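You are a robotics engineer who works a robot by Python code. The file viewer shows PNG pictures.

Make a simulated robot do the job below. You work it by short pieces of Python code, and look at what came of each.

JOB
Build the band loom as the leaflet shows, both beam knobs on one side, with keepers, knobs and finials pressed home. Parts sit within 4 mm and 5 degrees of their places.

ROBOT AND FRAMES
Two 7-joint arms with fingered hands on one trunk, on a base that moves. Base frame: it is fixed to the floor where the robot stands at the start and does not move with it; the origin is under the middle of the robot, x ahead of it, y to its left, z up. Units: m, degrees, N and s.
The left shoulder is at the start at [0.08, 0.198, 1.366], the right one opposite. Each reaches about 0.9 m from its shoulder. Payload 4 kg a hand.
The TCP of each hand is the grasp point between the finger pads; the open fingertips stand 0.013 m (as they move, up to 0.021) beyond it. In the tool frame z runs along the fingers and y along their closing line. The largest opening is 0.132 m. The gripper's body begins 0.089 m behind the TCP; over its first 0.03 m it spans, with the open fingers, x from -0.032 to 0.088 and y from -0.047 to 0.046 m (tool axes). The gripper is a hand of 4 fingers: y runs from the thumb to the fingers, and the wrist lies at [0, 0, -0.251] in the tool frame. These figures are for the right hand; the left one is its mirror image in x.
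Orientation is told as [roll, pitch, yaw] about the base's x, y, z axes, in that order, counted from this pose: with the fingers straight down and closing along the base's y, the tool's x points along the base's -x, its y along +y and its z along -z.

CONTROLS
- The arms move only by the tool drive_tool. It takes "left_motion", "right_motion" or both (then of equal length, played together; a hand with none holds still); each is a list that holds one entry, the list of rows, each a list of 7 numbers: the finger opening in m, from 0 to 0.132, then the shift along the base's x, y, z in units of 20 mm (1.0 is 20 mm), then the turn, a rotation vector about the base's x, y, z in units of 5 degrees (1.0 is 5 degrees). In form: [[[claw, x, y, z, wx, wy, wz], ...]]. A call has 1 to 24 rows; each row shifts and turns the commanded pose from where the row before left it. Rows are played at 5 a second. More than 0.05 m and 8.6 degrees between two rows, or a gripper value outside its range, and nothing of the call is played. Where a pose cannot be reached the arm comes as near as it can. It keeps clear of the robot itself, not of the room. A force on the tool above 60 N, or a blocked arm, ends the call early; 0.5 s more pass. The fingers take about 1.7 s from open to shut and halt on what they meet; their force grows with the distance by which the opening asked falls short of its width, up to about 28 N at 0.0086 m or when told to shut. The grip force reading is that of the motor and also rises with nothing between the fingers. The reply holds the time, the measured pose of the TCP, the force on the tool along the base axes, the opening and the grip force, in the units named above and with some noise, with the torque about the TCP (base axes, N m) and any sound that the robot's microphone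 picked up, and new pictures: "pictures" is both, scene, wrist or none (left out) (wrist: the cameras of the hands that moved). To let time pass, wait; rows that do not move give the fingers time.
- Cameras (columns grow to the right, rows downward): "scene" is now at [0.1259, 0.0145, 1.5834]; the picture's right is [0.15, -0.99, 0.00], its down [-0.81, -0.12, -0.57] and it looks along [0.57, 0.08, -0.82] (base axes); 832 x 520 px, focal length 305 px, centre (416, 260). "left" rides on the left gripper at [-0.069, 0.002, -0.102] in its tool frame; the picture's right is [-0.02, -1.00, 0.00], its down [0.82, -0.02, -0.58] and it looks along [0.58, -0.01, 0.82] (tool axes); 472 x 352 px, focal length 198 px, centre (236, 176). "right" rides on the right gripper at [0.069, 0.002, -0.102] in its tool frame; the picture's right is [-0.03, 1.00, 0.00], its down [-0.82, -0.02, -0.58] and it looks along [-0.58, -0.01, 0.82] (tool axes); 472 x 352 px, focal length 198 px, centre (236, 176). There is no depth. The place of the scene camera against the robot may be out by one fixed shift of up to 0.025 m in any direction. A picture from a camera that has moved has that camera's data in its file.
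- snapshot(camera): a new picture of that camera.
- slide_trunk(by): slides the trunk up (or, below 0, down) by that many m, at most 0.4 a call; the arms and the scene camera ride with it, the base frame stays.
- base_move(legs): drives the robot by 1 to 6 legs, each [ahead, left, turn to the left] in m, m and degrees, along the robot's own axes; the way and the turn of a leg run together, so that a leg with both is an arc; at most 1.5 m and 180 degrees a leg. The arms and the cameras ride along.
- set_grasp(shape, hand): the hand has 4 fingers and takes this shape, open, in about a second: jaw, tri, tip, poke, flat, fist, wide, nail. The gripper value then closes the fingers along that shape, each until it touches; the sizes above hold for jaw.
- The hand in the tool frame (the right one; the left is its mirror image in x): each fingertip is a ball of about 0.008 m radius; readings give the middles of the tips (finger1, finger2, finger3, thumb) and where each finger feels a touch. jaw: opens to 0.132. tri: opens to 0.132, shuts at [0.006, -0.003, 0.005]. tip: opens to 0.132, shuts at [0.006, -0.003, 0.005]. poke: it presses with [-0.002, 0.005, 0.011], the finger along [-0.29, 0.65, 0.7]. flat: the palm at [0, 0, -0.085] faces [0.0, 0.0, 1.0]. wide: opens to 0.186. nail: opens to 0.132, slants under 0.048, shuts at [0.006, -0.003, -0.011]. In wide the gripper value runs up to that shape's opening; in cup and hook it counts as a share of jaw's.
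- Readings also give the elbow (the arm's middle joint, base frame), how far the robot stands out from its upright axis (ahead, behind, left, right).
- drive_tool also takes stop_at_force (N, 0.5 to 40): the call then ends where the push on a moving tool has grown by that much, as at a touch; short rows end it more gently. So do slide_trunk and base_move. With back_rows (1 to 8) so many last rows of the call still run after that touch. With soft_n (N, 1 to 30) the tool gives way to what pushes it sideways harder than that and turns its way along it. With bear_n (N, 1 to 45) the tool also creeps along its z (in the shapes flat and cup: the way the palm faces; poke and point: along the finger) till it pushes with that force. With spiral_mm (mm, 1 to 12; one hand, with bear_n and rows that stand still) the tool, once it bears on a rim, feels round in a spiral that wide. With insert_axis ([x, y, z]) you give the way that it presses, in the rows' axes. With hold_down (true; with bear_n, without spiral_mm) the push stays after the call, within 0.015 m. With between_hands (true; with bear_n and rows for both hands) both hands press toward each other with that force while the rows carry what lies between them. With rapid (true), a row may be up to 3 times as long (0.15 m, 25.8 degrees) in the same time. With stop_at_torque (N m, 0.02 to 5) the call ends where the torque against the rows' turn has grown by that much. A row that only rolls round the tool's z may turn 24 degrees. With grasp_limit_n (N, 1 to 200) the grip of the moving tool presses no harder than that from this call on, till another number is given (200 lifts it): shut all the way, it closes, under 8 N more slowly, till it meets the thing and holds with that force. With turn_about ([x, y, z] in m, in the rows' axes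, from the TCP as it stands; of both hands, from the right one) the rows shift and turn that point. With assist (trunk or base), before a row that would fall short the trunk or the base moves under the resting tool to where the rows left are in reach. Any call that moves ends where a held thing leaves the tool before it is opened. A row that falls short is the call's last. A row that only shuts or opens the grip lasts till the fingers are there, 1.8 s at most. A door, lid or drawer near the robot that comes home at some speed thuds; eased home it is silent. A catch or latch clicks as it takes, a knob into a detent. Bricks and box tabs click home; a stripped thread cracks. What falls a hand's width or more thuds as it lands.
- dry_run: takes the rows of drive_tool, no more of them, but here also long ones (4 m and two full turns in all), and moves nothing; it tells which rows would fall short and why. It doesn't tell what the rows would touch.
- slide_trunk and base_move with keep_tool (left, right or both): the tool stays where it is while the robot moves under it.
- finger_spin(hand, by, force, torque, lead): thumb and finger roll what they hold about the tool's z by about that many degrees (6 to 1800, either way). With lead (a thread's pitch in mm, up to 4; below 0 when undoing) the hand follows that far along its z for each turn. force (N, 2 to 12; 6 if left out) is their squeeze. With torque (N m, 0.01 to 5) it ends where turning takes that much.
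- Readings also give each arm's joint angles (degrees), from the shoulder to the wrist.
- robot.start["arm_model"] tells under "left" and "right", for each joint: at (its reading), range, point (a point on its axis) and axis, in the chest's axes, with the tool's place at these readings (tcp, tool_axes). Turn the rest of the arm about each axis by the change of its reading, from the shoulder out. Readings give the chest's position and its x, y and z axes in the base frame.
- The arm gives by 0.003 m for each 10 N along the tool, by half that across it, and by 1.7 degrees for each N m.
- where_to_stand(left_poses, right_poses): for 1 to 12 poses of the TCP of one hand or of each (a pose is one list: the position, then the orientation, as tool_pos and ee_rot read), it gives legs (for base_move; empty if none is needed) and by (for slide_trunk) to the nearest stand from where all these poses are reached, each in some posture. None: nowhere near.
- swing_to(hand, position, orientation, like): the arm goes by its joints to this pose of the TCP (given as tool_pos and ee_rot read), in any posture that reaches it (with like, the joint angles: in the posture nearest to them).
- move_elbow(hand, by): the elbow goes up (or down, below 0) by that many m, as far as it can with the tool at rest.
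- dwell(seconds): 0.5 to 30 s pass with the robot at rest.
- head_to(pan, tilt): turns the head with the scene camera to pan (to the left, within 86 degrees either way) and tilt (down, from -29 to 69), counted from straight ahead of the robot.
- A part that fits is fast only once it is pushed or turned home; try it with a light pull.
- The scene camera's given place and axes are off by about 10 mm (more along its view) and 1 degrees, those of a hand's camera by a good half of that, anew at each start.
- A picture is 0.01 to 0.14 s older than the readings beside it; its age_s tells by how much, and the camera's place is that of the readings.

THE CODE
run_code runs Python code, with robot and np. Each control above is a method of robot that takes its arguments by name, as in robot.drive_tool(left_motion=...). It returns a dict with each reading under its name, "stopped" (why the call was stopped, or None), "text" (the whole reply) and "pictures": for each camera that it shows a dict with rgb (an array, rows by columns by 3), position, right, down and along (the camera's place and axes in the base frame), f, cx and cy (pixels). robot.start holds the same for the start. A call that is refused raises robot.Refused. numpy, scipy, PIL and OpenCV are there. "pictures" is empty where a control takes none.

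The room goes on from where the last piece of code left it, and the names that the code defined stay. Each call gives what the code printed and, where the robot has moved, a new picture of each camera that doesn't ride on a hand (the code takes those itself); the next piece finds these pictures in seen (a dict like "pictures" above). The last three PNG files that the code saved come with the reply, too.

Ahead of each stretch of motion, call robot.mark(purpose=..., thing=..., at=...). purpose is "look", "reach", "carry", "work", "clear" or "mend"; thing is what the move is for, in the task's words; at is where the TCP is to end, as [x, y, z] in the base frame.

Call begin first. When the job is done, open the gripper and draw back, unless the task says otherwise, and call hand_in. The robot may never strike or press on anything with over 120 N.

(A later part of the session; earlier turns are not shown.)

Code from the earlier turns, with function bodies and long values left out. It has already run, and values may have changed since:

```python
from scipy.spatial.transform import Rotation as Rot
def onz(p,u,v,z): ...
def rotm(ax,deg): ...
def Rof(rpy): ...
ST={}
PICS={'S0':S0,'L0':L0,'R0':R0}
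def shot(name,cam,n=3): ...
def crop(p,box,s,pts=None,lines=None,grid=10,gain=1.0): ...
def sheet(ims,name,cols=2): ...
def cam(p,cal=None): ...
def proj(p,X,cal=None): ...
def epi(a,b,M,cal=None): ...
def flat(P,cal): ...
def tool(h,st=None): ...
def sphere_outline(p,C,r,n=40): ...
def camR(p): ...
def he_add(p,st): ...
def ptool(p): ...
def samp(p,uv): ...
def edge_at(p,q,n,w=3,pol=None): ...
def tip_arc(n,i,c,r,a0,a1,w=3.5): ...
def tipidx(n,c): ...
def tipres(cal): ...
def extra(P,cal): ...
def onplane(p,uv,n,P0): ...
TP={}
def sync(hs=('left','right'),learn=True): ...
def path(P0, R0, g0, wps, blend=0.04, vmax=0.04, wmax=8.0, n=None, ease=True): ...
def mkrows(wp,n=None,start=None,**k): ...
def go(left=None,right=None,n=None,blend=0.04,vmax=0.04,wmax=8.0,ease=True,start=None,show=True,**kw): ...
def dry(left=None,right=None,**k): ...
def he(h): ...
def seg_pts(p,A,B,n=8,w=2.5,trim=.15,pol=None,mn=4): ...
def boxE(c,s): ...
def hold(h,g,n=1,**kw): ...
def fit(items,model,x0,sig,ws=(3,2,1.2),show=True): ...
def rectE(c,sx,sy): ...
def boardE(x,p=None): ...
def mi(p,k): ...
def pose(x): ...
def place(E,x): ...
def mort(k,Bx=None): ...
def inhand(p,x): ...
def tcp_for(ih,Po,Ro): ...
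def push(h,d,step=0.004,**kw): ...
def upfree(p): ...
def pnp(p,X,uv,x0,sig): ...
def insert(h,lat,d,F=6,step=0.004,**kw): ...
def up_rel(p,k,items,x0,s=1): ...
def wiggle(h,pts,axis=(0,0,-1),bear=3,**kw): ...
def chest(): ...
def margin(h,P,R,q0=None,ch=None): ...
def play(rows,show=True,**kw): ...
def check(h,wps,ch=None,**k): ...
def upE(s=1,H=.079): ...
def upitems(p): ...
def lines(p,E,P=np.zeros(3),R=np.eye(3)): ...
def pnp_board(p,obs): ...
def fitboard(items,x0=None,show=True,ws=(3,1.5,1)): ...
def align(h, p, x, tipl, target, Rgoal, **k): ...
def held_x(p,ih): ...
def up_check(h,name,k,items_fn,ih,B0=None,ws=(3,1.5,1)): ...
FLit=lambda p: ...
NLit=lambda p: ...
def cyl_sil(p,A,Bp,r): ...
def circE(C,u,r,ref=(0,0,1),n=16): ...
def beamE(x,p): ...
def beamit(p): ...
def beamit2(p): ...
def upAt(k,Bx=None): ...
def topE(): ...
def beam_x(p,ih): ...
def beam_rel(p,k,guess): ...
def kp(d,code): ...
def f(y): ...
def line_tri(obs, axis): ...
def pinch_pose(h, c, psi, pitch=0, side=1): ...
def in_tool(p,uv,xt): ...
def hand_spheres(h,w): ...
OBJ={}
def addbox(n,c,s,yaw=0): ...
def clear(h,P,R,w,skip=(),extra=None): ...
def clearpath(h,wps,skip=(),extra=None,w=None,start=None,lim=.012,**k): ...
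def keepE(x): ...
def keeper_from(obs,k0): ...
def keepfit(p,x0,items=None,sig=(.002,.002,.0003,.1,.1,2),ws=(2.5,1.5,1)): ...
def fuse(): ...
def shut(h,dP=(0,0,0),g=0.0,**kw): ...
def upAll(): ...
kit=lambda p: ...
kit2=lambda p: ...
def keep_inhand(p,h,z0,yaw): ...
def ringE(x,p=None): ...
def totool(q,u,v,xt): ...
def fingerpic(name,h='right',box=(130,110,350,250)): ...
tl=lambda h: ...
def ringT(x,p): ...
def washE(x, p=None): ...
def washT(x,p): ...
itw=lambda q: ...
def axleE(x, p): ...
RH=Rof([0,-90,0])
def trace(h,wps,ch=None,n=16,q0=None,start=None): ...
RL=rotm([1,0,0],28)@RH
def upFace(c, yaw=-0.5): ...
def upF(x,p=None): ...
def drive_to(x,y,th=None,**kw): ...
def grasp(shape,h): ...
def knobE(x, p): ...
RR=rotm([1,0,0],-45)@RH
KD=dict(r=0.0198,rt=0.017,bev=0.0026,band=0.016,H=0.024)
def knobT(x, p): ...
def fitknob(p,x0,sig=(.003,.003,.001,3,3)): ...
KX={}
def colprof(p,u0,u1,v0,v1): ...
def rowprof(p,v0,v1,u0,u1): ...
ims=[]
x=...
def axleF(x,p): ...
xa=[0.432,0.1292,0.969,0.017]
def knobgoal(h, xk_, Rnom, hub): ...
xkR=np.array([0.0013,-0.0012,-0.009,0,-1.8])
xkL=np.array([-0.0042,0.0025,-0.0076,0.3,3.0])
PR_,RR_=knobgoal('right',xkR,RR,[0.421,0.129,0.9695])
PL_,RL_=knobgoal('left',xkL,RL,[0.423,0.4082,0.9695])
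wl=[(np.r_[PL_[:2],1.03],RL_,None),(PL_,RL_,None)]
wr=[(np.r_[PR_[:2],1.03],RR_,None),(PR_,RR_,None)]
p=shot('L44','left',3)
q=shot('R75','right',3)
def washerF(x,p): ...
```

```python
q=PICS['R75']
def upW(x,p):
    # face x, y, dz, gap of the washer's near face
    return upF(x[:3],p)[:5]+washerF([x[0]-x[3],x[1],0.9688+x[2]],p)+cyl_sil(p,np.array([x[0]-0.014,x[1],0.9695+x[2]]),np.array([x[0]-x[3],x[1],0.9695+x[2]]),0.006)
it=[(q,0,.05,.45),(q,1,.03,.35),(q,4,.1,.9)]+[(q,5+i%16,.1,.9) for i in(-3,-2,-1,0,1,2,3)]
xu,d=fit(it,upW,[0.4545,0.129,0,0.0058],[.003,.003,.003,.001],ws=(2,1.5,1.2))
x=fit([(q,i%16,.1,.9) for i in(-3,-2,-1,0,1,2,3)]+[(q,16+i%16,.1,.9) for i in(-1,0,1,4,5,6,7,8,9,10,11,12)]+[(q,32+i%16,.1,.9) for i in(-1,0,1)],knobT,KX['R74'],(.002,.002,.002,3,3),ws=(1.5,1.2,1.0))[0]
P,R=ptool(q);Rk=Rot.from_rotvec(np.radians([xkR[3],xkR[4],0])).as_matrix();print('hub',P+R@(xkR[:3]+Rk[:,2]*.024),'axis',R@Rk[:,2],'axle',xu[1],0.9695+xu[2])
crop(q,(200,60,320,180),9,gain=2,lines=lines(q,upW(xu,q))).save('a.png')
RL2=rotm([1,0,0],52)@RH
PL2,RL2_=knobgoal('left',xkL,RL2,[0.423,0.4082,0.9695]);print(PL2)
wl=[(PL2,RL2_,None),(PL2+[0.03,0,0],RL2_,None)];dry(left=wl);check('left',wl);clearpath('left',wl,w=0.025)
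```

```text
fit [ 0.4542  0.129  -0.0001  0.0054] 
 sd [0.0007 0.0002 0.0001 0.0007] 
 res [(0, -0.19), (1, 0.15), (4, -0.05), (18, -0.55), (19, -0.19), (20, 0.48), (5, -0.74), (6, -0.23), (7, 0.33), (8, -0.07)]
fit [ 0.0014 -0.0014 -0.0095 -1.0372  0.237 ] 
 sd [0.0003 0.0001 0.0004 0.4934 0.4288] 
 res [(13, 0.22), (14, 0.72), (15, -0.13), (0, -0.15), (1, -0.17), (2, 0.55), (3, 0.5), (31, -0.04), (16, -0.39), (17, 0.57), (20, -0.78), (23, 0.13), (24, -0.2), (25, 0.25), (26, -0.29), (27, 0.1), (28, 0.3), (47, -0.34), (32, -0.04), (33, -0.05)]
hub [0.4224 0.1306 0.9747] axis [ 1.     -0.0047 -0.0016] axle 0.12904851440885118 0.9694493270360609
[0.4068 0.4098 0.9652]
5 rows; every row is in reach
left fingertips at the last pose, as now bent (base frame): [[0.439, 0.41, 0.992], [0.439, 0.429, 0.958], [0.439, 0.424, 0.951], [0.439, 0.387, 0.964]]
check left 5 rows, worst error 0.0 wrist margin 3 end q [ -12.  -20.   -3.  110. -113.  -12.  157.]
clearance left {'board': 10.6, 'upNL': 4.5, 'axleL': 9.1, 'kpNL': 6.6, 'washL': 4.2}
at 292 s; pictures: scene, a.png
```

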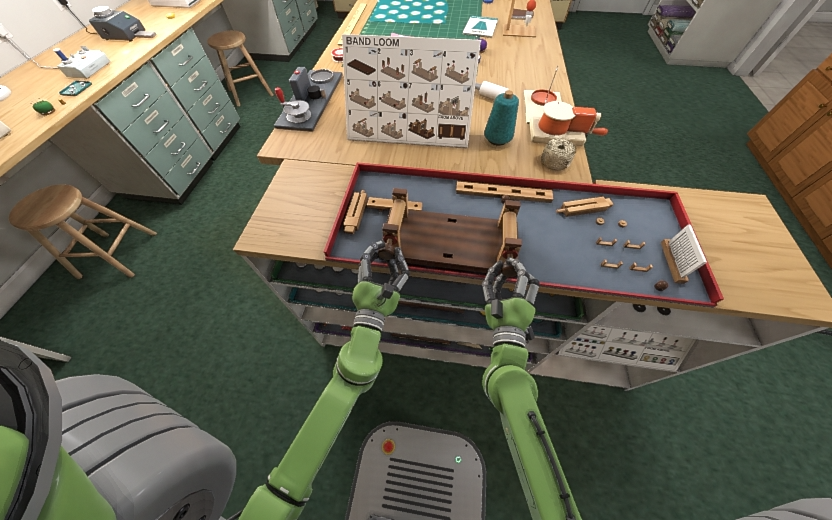

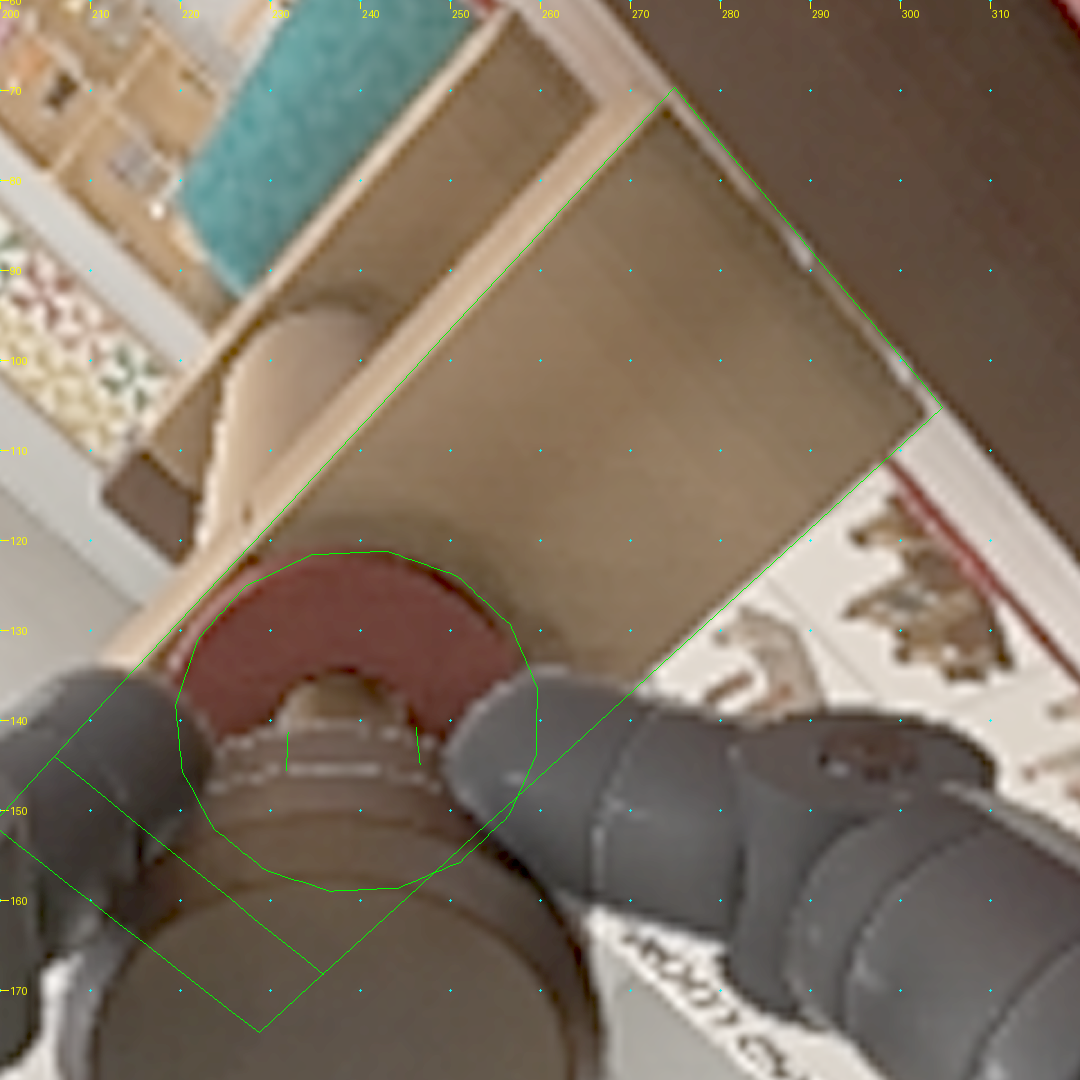

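```python
robot.mark(purpose="work",thing="knob",at=[0.435,0.1295,0.970])
r=play({'right':[[0,0.1,-0.0021/.02,-0.0047/.02,0,0,0]]},show=False)
r=insert('right',[0,0,0],[0.027,-0.0002,0],F=4,step=0.003)
q=shot('R76','right',3)
xu2,d=fit([(q,0,.05,.45),(q,1,.03,.35),(q,4,.1,.9)],upW,xu,[.003,.003,.003,.0001],ws=(2,1.5,1.2))
P,R=ptool(q);print('hub',P+R@(xkR[:3]+Rk[:,2]*.024))
crop(q,(190,50,330,210),7,gain=2,lines=lines(q,upW(xu2,q)[:5])).save('a.png')
```

```text
t 294.7 stopped: stopped in row 8 (right hand): the force on the tool changed by as much as was asked; the commanded pose now lies on the row's line, as far along as the tool got base [-0.1014, 0.2704, -0.4] chest [-0.1019, 0.2701, 1.332]
  right [0.4245, 0.1287, 0.9718] [-87.9, -45.0, 86.9] F [-1.0, 0.5, 0.1] T [0.01, 0.0, -0.03] w 0.0225 g 22.1 q [-18.5, -25.5, 4.4, 111.7, 90.3, 22.6, 123.5]
   exact right [0.4261 0.1294 0.971 ] [-87.89 -44.98  87.01]
   > left_touch: [[-0.0158, 0.0188, 0.0025], [0.015, 0.0054, 0.0012], [0.0135, -0.0017, 0.001], [-0.0165, -0.0123, 0.0035]]
   > right_touch: [[0.0145, 0.0135, 0.0022], [-0.0156, 0.0092, 0.0035], [-0.0157, -0.0101, 0.0016], [0.0159, -0.0146, 0.0031]]
   > stops so far: 2
   went [0.0164 0.0005 0.0011]
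fit [0.4551 0.1291 0.0001 0.0054] 
 sd [0.0008 0.0003 0.0001 0.0001] 
 res [(0, 0.03), (1, 0.0), (4, 0.05)]
hub [0.441  0.1277 0.9711]
at 295 s; pictures: scene, a.png
```

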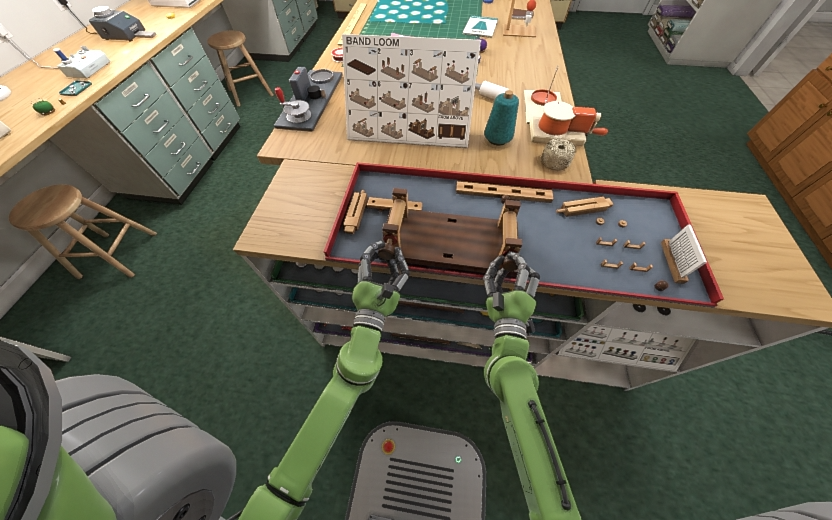

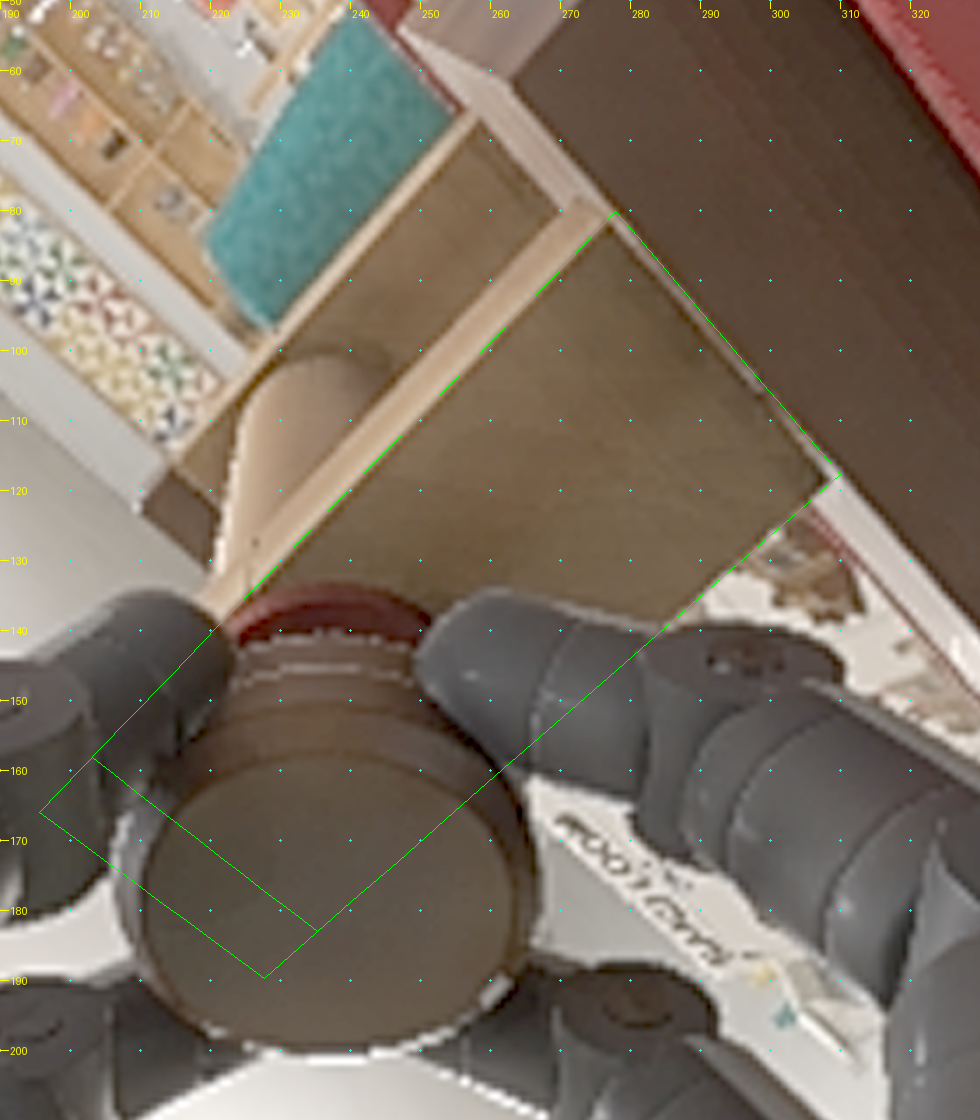

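```python
r=insert('right',[0,0.0002,-0.0004],[0.0045,0,0],F=10,step=0.0015)
q=shot('R77','right',3)
xu3,d=fit([(q,0,.05,.45),(q,1,.03,.35),(q,4,.1,.9)],upW,xu2,[.003,.003,.003,.0001],ws=(2,1.5,1.2))
P,R=ptool(q);print('hub',P+R@(xkR[:3]+Rk[:,2]*.024))
crop(q,(190,50,330,210),7,gain=2,lines=lines(q,upW(xu3,q)[:5])).save('a.png')
```

```text
t 296.0 stopped: None base [-0.1014, 0.2704, -0.4] chest [-0.102, 0.2701, 1.332]
  right [0.427, 0.1288, 0.9717] [-87.9, -45.1, 87.0] F [-0.1, 0.3, -1.1] T [-0.04, 0.02, 0.0] w 0.0231 g 21.8 q [-18.3, -25.0, 4.7, 111.1, 91.0, 22.4, 122.8]
   exact right [0.4295 0.1292 0.9715] [-87.81 -45.02  86.94]
   > left_touch: [[-0.0165, 0.0182, 0.0021], [0.0148, 0.0053, 0.0006], [0.014, -0.0026, 0.002], [-0.0162, -0.0121, 0.0029]]
   > right_touch: [[0.0147, 0.0125, 0.0018], [-0.0145, 0.0082, 0.0037], [-0.0148, -0.0098, 0.0013], [0.016, -0.0141, 0.0025]]
   > stops so far: 2
   went [ 0.0035 -0.0002  0.0004]
fit [0.4548 0.1286 0.0004 0.0054] 
 sd [0.0008 0.0003 0.0001 0.0001] 
 res [(0, 0.05), (1, -0.07), (4, 0.01)]
hub [0.4445 0.1276 0.9715]
at 296 s; pictures: scene, a.png
```

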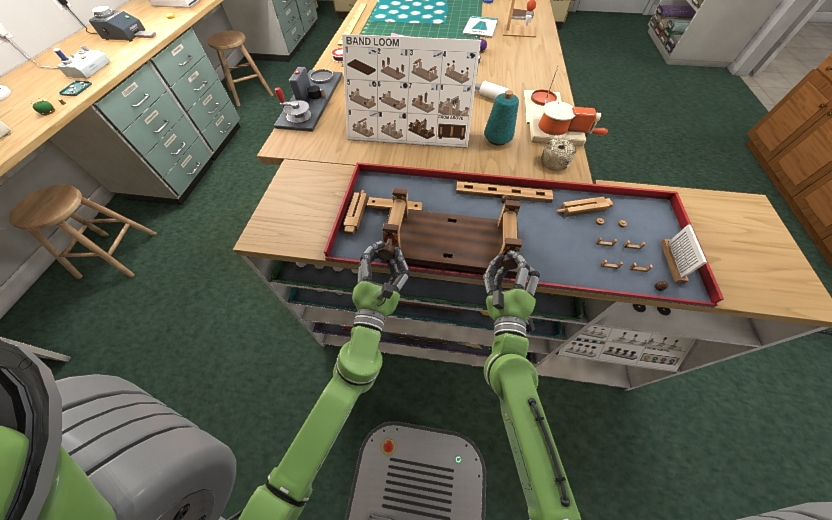

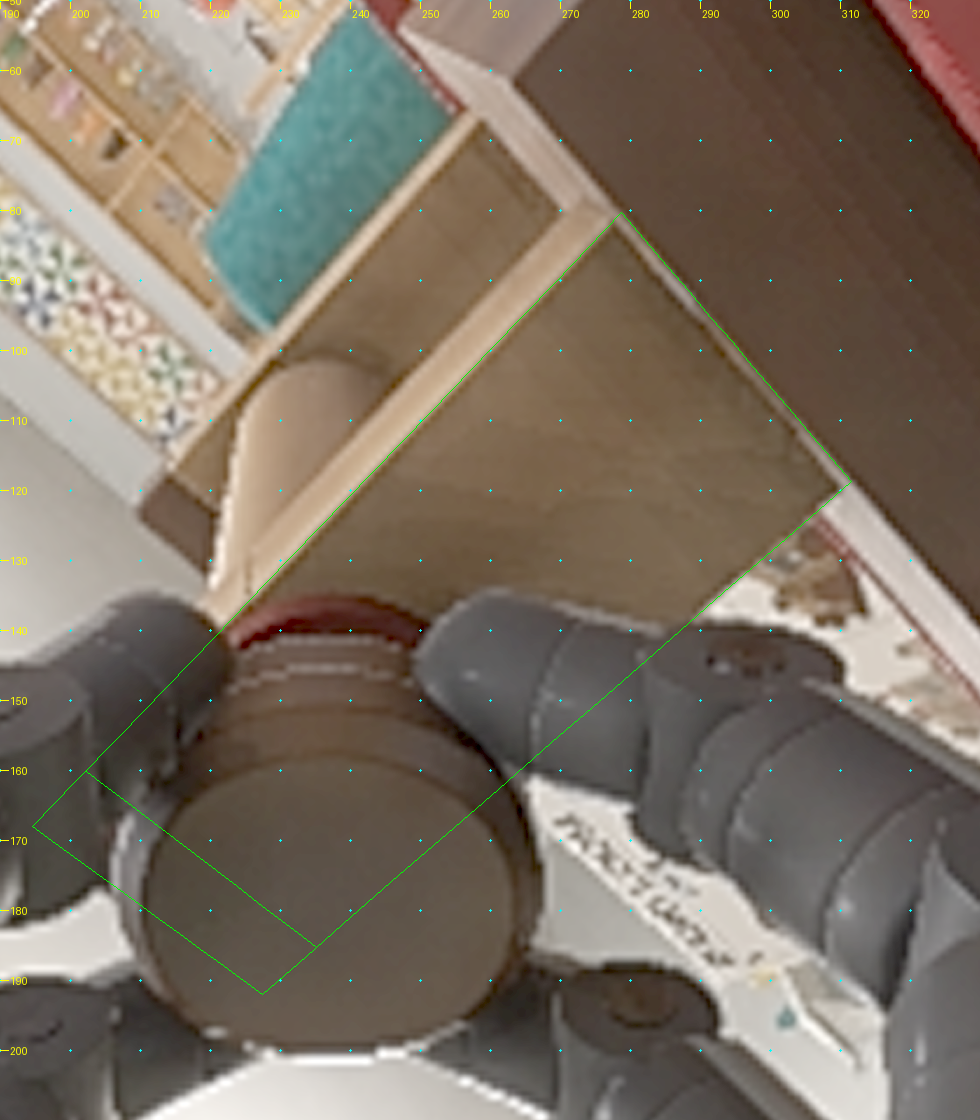

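```python
r=insert('right',[0,0,-0.0003],[0.008,0,0],F=12,step=0.002)
q=shot('R78','right',3)
xu4,d=fit([(q,0,.05,.45),(q,1,.03,.35),(q,4,.1,.9)],upW,xu3,[.003,.003,.003,.0001],ws=(2,1.5,1.2))
P,R=ptool(q);print('hub',P+R@(xkR[:3]+Rk[:,2]*.024))
crop(q,(190,50,330,210),7,gain=2,lines=lines(q,upW(xu4,q)[:5])).save('a.png')
```

```text
t 297.5 stopped: None base [-0.1014, 0.2704, -0.4] chest [-0.1026, 0.2695, 1.3319]
  right [0.4352, 0.1283, 0.9714] [-88.3, -45.0, 87.3] F [-2.0, 1.0, 3.2] T [0.03, -0.07, 0.02] w 0.0231 g 22.1 q [-17.5, -23.8, 4.8, 110.0, 91.3, 21.4, 122.9]
   exact right [0.4374 0.1286 0.9728] [-88.19 -45.04  87.25]
   > left_touch: [[-0.0156, 0.017, 0.0031], [0.0145, 0.0064, 0.0013], [0.0139, -0.0014, 0.002], [-0.0169, -0.0118, 0.0032]]
   > right_touch: [[0.015, 0.0132, 0.0021], [-0.0151, 0.0085, 0.0027], [-0.0152, -0.0095, 0.0025], [0.0172, -0.0139, 0.0014]]
   > heard: snap
   > stops so far: 2
   went [ 0.0078 -0.0006  0.0013]
fit [0.4562 0.128  0.0012 0.0054] 
 sd [0.0008 0.0003 0.0001 0.0001] 
 res [(0, -0.0), (1, 0.12), (4, 0.03)]
hub [0.4523 0.1269 0.9729]
at 297 s; pictures: scene, a.png
```

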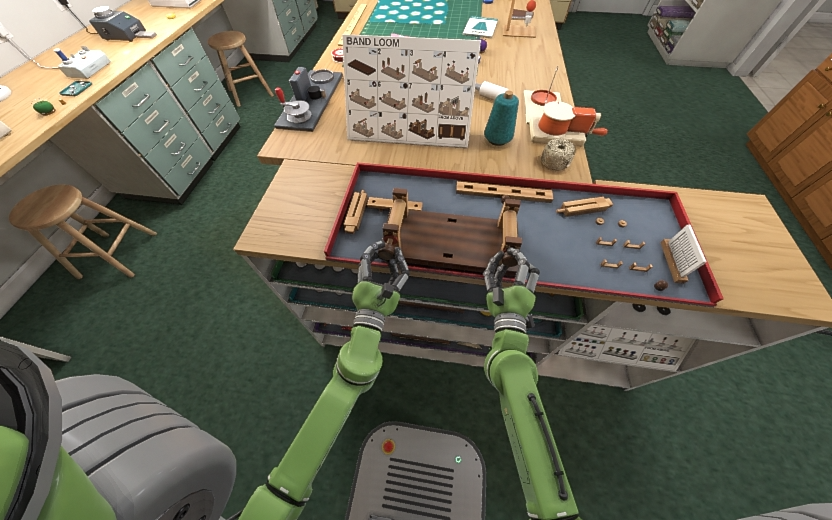

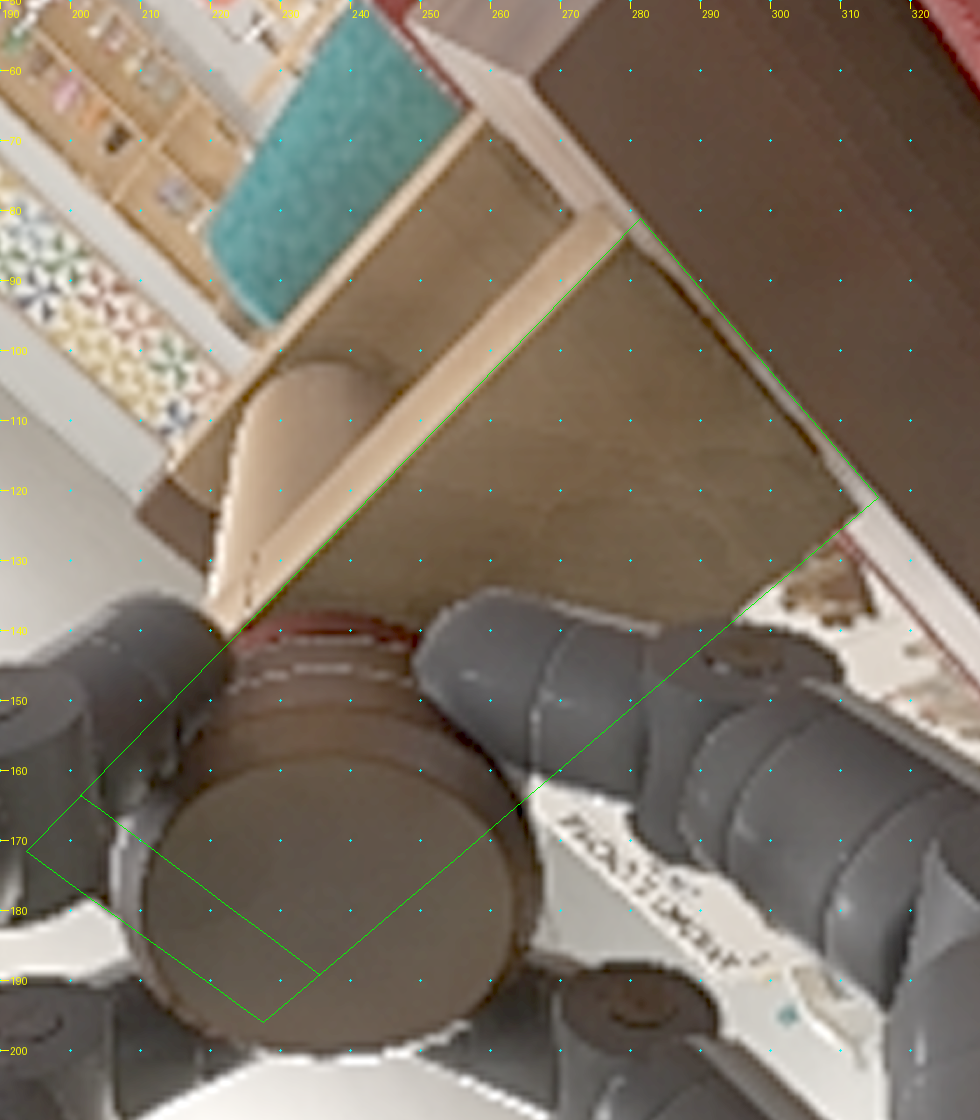

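```python
def postL(D):
    # local frame: z along the post (0 = shoulder at the tenon), x = slot-face normal, y = width
    W,T,H,s0,sw,sd,pl,pr,px=D;a,b=T/2,W/2
    E=[([a,-b,0],[a,-b,H]),([a,b,0],[a,b,H]),([a,-b,0],[a,b,0]),([a,-b,H],[a,b,H]),      #0-3 slot face outline
       ([a,-sw/2,s0],[a,-sw/2,H]),([a,sw/2,s0],[a,sw/2,H]),([a,-b,s0],[a,b,s0]),            #4-6 slot, step line
       ([-a,-b,0],[-a,-b,H]),([-a,b,0],[-a,b,H]),([-a,-b,0],[-a,b,0]),([-a,-b,H],[-a,b,H]), #7-10 back face
       ([a,-b,0],[-a,-b,0]),([a,b,0],[-a,b,0]),([a,-b,H],[-a,-b,H]),([a,b,H],[-a,b,H])]     #11-14 short edges
    t,u=.006,.012
    E+=[([t,-u,0],[t,-u,-.018]),([t,u,0],[t,u,-.018]),([t,-u,-.018],[t,u,-.018]),([-t,-u,0],[-t,-u,-.018]),([-t,u,0],[-t,u,-.018]),([-t,-u,-.018],[-t,u,-.018]),([t,-u,-.018],[-t,-u,-.018]),([t,u,-.018],[-t,u,-.018])] #15-22 tenon
    return E
def postE(P,R,D,p=None):
    E=[(R@np.array(a,float)+P,R@np.array(b,float)+P) for a,b in postL(D)]
    if p is not None:
        A=P+R@[D[8],0,D[2]];Bq=P+R@[D[8],0,D[2]+D[6]];E+=cyl_sil(p,A,Bq,D[7])+[(Bq-R@[0,.003,0],Bq+R@[0,.003,0])]  #23-25 pin
    return E
def lieR(yaw): # lying slot-up, the pin pointing along yaw
    z=rotm([0,0,1],yaw)@np.array([1,0,0.]);x=np.array([0,0,1.]);return np.c_[x,np.cross(z,x),z]
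def lieE(x,p): return postE(np.array([x[0],x[1],0.887+x[4]/2]),lieR(x[2]),x[3:],p)
q=PICS['R71']
for uv in((313.5,118),(318,139),(423,82.5),(419.5,112.5),(339,110),(341,134),(435,89),(301,124),(423,95),(419,102)): print(uv,onz(q,*uv,0.911))
crop(q,(285,65,450,150),8,gain=1.0).save('a.png')
sheet([crop(PICS['L27'],(270,0,390,170),5,grid=20),crop(PICS['L13'],(180,170,300,340),5,grid=20)],'b.png')
```

```text
(313.5, 118) [ 0.6961 -0.1698  0.911 ]
(318, 139) [ 0.7242 -0.1581  0.911 ]
(423, 82.5) [ 0.658  -0.0556  0.911 ]
(419.5, 112.5) [ 0.6916 -0.0423  0.911 ]
(339, 110) [ 0.6869 -0.141   0.911 ]
(341, 134) [ 0.7177 -0.1298  0.911 ]
(435, 89) [ 0.6651 -0.0383  0.911 ]
(301, 124) [ 0.7035 -0.1839  0.911 ]
(423, 95) [ 0.6714 -0.0486  0.911 ]
(419, 102) [ 0.6792 -0.0492  0.911 ]
at 297 s; pictures: a.png, b.png
```

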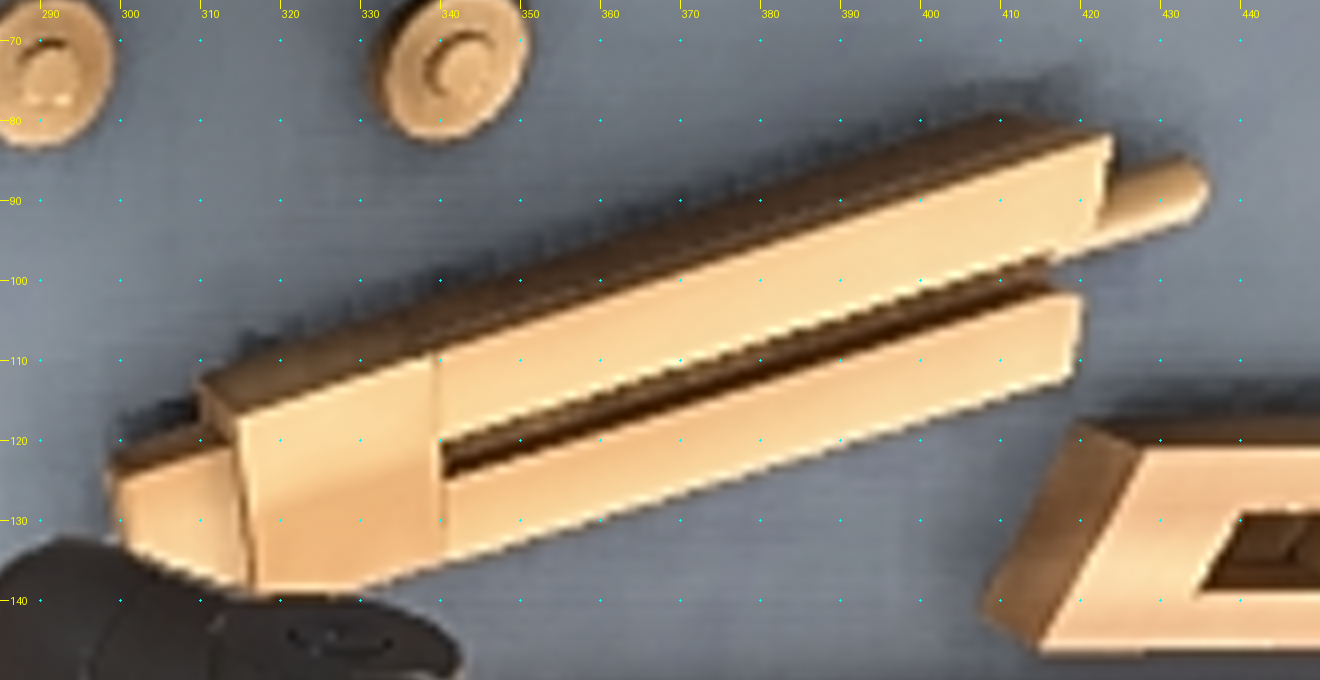

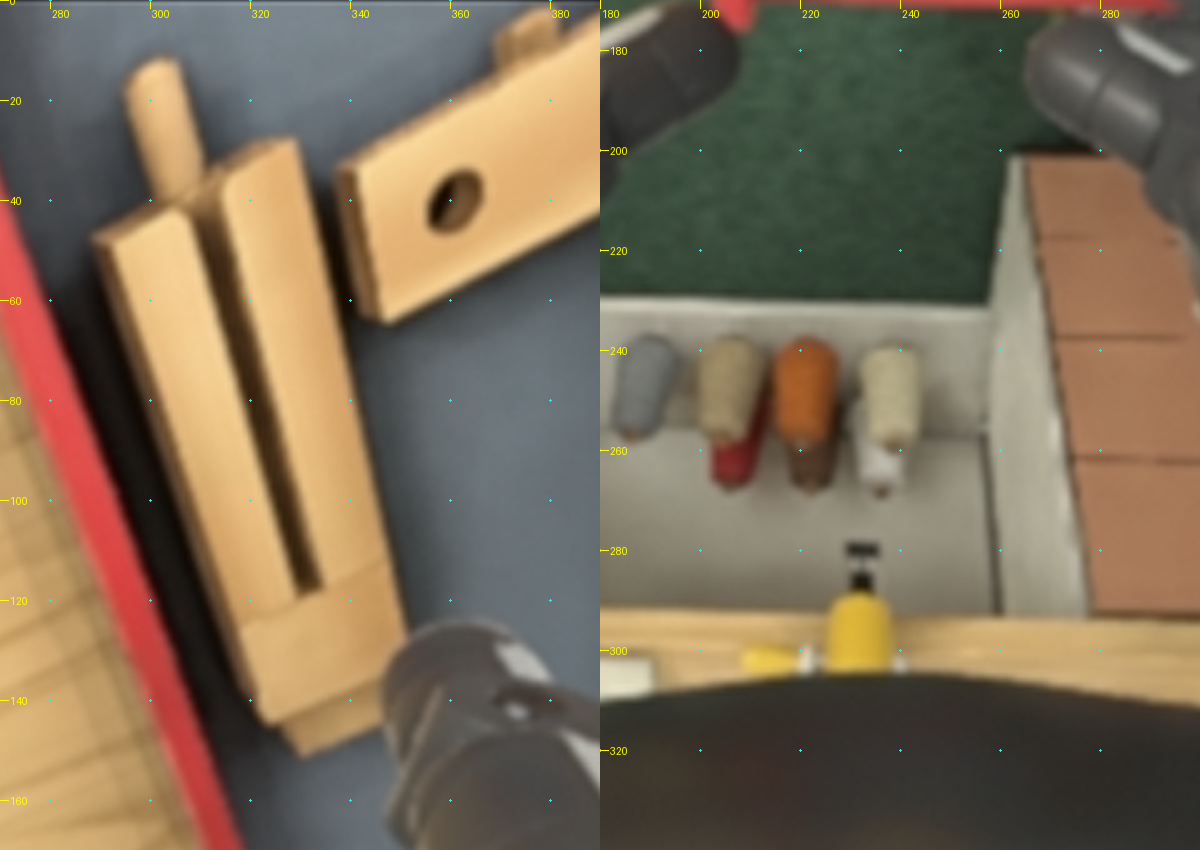

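```python
x0=[0.7125,-0.164,108.5,0.035,0.024,0.121,0.030,0.007,0.008,0.026,0.005,-0.004]
ims=[]
for k,box in(('R71',(285,65,450,150)),('L40',(205,0,300,100)),('R26',(250,210,340,270)),('R34',(150,180,260,330))):
    q=PICS[k];print(k,proj(q,[[0.7125,-0.164,0.911],[0.675,-0.05,0.911]]).round())
q=PICS['R71'];p=PICS['L40']
it=[(q,i) for i in(0,4,5,7,6,2,15,17)]+[(q,1,.2,.9),(q,3,.05,.35),(q,3,.65,.95),(q,23,.55,.85),(q,24,.5,.85)]+[(p,i,.5,.95) for i in(0,1,4,5)]+[(p,3,.05,.35),(p,3,.65,.95),(p,23,.3,.85),(p,24,.3,.85),(p,25,0,1)]
xp1,d=fit(it,lieE,x0,[.003,.003,2,.002,.003,.003,.003,.002,1e-4,.004,.001,.004],ws=(3,2,1.5,1.2))
sheet([crop(q,(285,65,450,150),6,lines=lines(q,lieE(xp1,q))),crop(p,(195,0,305,100),6,lines=lines(p,lieE(xp1,p)))],'a.png',1)
```

```text
R71 [[315. 131.]
 [420.  98.]]
L40 [[295. -54.]
 [232.  72.]]
R26 [[274. 257.]
 [367. 237.]]
R34 [[181. 240.]
 [179. 287.]]
fit [  0.7133  -0.1617 108.1002   0.0367   0.0211   0.1199   0.0302   0.007    0.008    0.0262   0.0044  -0.003 ] 
 sd [0.0002 0.0002 0.1334 0.0002 0.0004 0.0003 0.0003 0.0003 0.0001 0.0011 0.0002 0.0007] 
 res [(0, -0.05), (4, -0.25), (5, -0.46), (7, -0.37), (6, 0.03), (2, -0.06), (15, -0.13), (17, -0.02), (1, -0.46), (3, -1.24), (3, -1.19), (23, -0.38), (24, 0.23), (0, 0.22), (1, 0.16), (4, 0.32), (5, 0.39), (3, 0.25), (3, 0.33), (23, 0.27), (24, -0.56), (25, -0.02)]
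at 297 s; pictures: a.png
```

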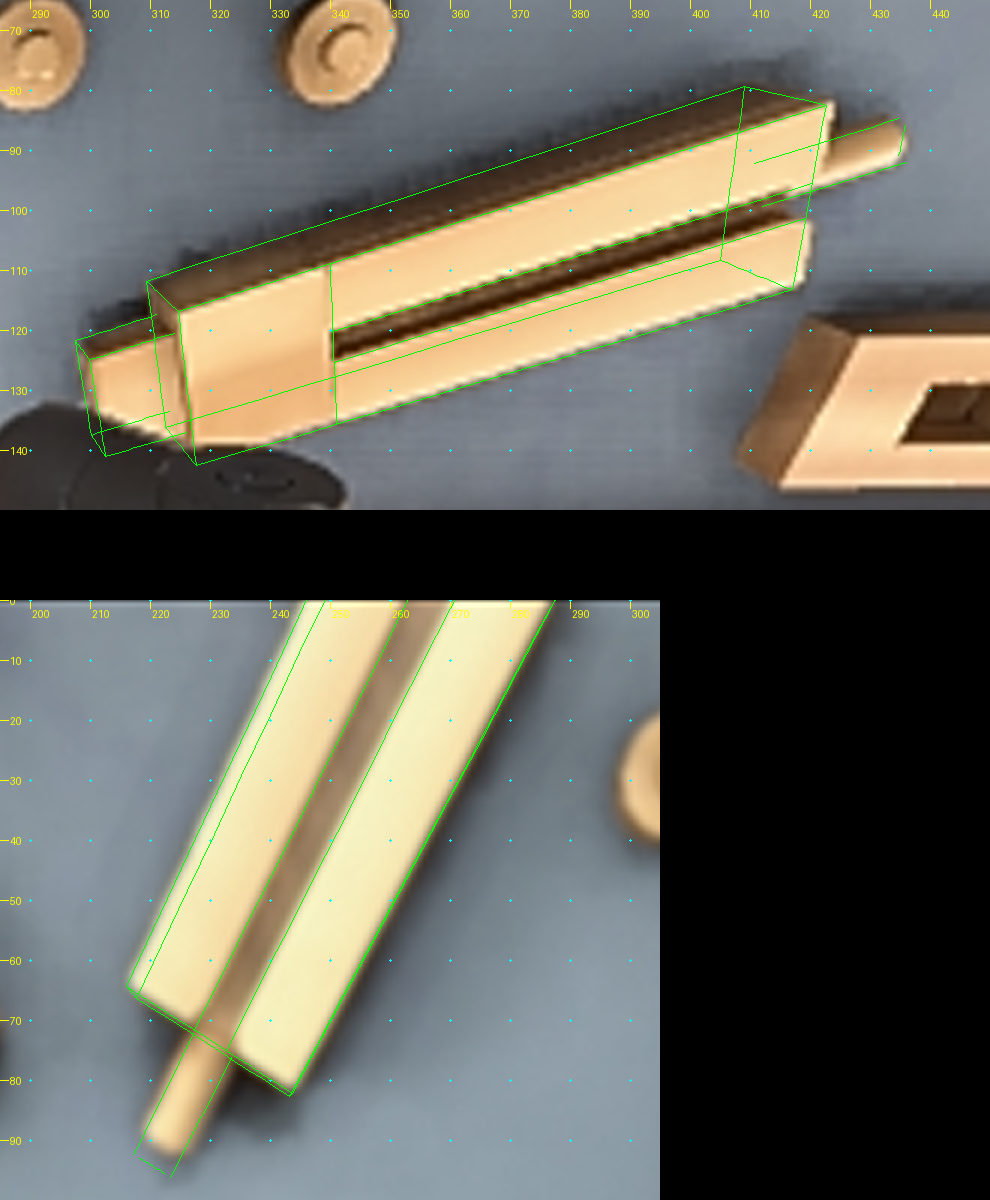

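```python
PD=[0.036,0.022,0.120,0.030,0.007,0.008,0.025,0.0045,-0.004]
p=PICS['L27'];print([onz(p,*uv,0.909) for uv in((292,48),(329,28),(324,144),(301,12))])
it=[(p,i) for i in(0,1,4,5,6)]+[(p,3,.05,.35),(p,3,.65,.95),(p,2,.5,.95)]
xp2,d=fit(it,lieE,[0.545,0.546,0]+PD,[.006,.004,3]+[1e-5]*9,ws=(5,3,2,1.2))
p13=PICS['L13']
xp2b,d=fit([(p13,i,.05,.5) for i in(0,1)]+[(p13,2),(p13,6),(p13,17)],lieE,xp2,[.004,.004,2]+[1e-5]*9,ws=(4,3,2,1.2))
rim=[(np.array([0.45,0.575,0.912]),np.array([0.76,0.575,0.912]))]
sheet([crop(p,(260,0,390,170),5,grid=20,lines=lines(p,lieE(xp2,p))+lines(p,rim)),crop(p13,(170,0,300,170),5,grid=20,lines=lines(p13,lieE(xp2b,p13))+lines(p13,rim))],'a.png')
print('bar corners',onz(p,342,33,0.906),onz(p,347,64,0.906))
```

```text
[array([0.6522, 0.5575, 0.909 ]), array([0.6508, 0.5212, 0.909 ]), array([0.5307, 0.5557, 0.909 ]), array([0.675, 0.541, 0.909])]
fit [ 0.5443  0.5418  3.3873  0.036   0.022   0.12    0.03    0.007   0.008   0.025   0.0045 -0.004 ] 
 sd [0.0002 0.0004 0.286  0.     0.     0.     0.     0.     0.     0.     0.     0.    ] 
 res [(0, 0.36), (1, -0.21), (4, -0.13), (5, 0.04), (6, 0.03), (3, -0.54), (3, 0.19)]
fit [ 0.5452  0.5395  0.8251  0.036   0.022   0.12    0.03    0.007   0.008   0.025   0.0045 -0.004 ] 
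 sd [0.0002 0.0004 0.8207 0.     0.     0.     0.     0.     0.     0.     0.     0.    ] 
 res [(0, -0.46), (1, 0.41), (17, 0.03)]
bar corners [0.6404 0.51   0.906 ] [0.6106 0.5107 0.906 ]
at 297 s; pictures: a.png
```

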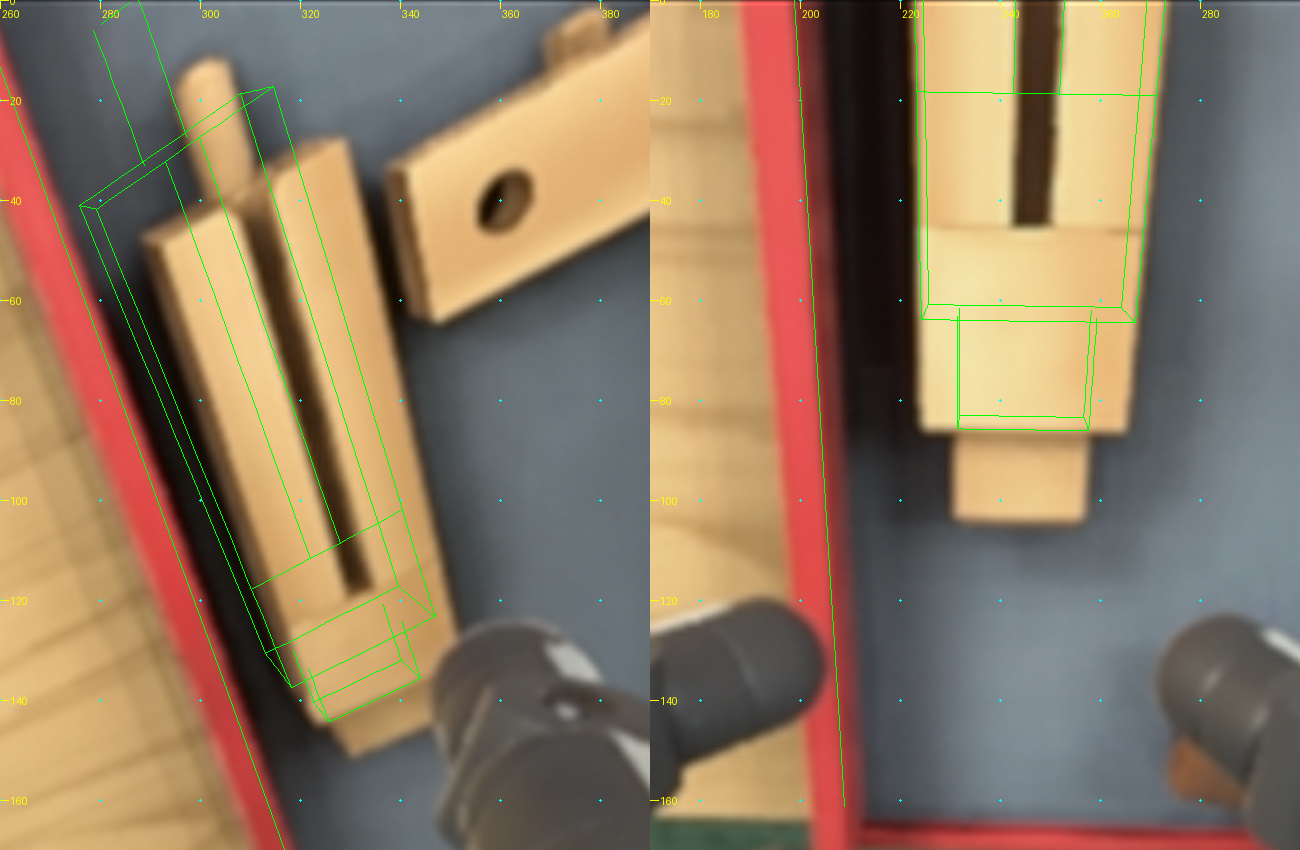

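```python
xp2,d=fit(it,lieE,[0.531,0.5385,0.5]+PD,[.003,.003,2]+[1e-5]*9,ws=(3,2,1.2))
xp2b,d=fit([(p13,i,.05,.35) for i in(0,1)]+[(p13,2),(p13,6),(p13,17)],lieE,xp2,[.004,.004,2]+[1e-5]*9,ws=(3,2,1.2))
sheet([crop(p,(260,0,390,170),5,grid=20,lines=lines(p,lieE(xp2,p))+lines(p,rim)),crop(p13,(170,0,300,170),5,grid=20,lines=lines(p13,lieE(xp2b,p13))+lines(p13,rim))],'a.png')
print('rim inner top',onz(p,279,60,.912),onz(p,300,120,.912),onz(p13,199.5,20,.912),onz(p13,205,100,.912),'outer',onz(p13,189.5,20,.912))
```

```text
fit [ 0.5312  0.5384  0.3951  0.036   0.022   0.12    0.03    0.007   0.008   0.025   0.0045 -0.004 ] 
 sd [0.0001 0.0003 0.2492 0.     0.     0.     0.     0.     0.     0.     0.     0.    ] 
 res [(0, -0.33), (1, 0.29), (4, 0.41), (5, -0.59), (6, 0.53), (3, -0.26), (3, -0.13), (2, 0.9)]
fit [ 0.5286  0.5394  0.6966  0.036   0.022   0.12    0.03    0.007   0.008   0.025   0.0045 -0.004 ] 
 sd [0.0001 0.0003 0.563  0.     0.     0.     0.     0.     0.     0.     0.     0.    ] 
 res [(0, -0.44), (1, 0.43), (2, 0.44), (6, -0.31), (17, -0.45)]
rim inner top [0.649  0.5731 0.912 ] [0.5781 0.5737 0.912 ] [0.5733 0.5755 0.912 ] [0.5158 0.5751 0.912 ] outer [0.5731 0.583  0.912 ]
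at 297 s; pictures: a.png
```

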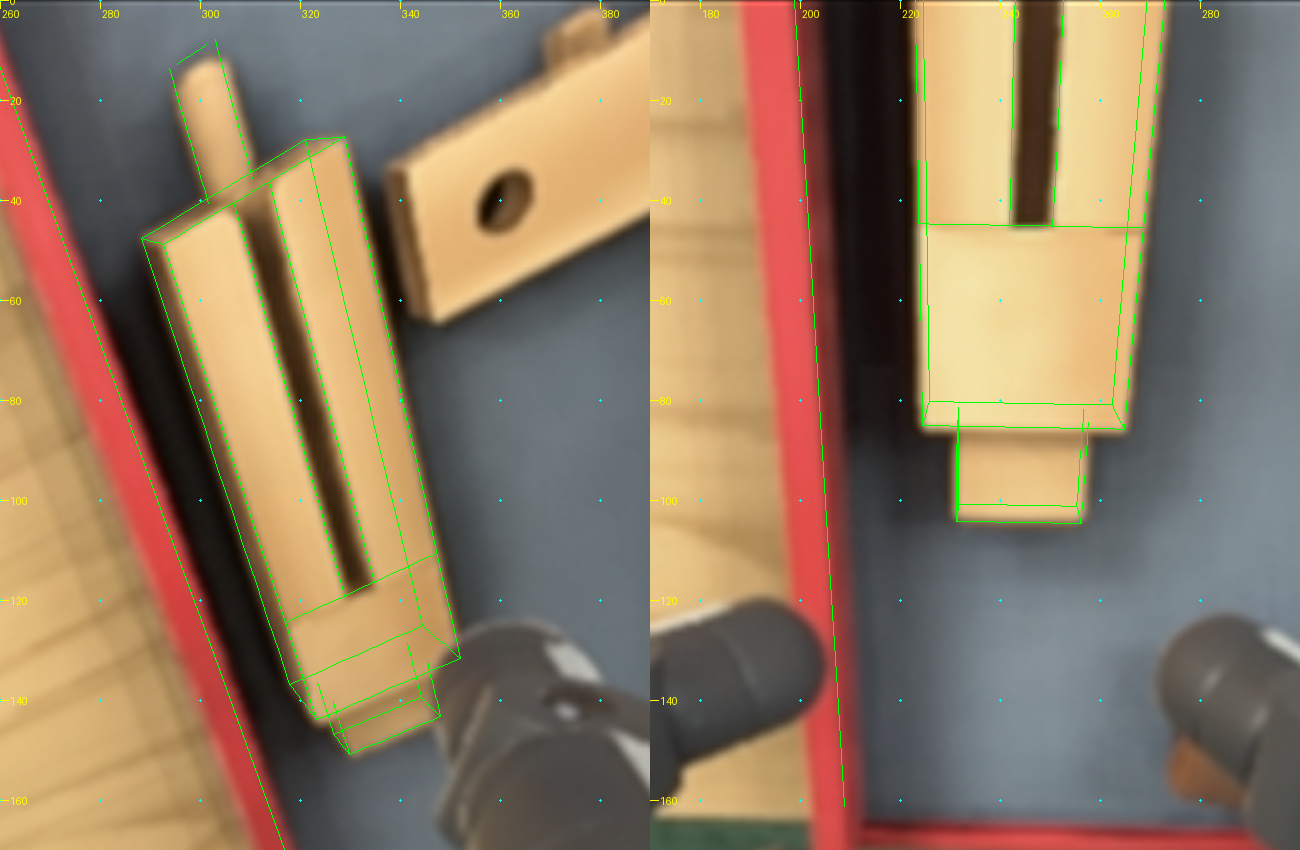

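```python
fuse()
OBJ['knobR']=(np.array([0.438,0.1288,0.9697]),np.array([0.012,0.02,0.02]),np.eye(3))
P0=TP['right'][0].copy()
Rst=rotm([0,1,0],-28)@Rof([0,0,95])
wr=[(P0+[-0.035,0,0],None,0.05),(np.array([0.40,0.10,1.02]),rotm([0,1,0],-70)@Rof([0,0,60]),0.05),(np.array([0.50,0.01,1.08]),Rst,0.05)]
dry(right=wr);check('right',wr);clearpath('right',wr,w=0.05)
c=np.array(ST['chest position'])+[0,0,-0.08]
PL2,RL2_=knobgoal('left',xkL,RL,[0.423,0.4082,0.9695])
trace('left',[(PL2,RL2_,None),(PL2+[0.03,0,0],RL2_,None)],ch=c,n=3,q0=margin('left',TP['left'][0],TP['left'][1],np.array([-20,-35,25,110,-60,-25,135.]),c)[0]);
```

```text
15 rows; every row is in reach
right fingertips at the last pose, as now bent (base frame): [[0.489, -0.009, 1.07], [0.49, 0.027, 1.069], [0.511, 0.029, 1.08], [0.517, -0.007, 1.084]]
check right 15 rows, worst error 0.0 wrist margin 1 end q [  8.  -3.  69.  66. 137. 130. -59.]
clearance right {'upNR': 5.6, 'kpNR': 5.5, 'washR': 10.5, 'knobR': 5.8}
[0.408 0.407 0.969] [-15. -39.  21. 115. -66. -18. 135.] 0.0 j3 [-0.12  0.49  1.12] j4 [-0.14  0.5   0.95]
[0.428 0.408 0.965] [-14. -36.  24. 111. -64. -16. 132.] 0.0 j3 [-0.12  0.49  1.12] j4 [-0.12  0.49  0.95]
[0.437 0.408 0.965] [-13. -36.  25. 109. -62. -15. 130.] 0.0 j3 [-0.12  0.49  1.12] j4 [-0.11  0.49  0.94]
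at 297 s; pictures: scene
```

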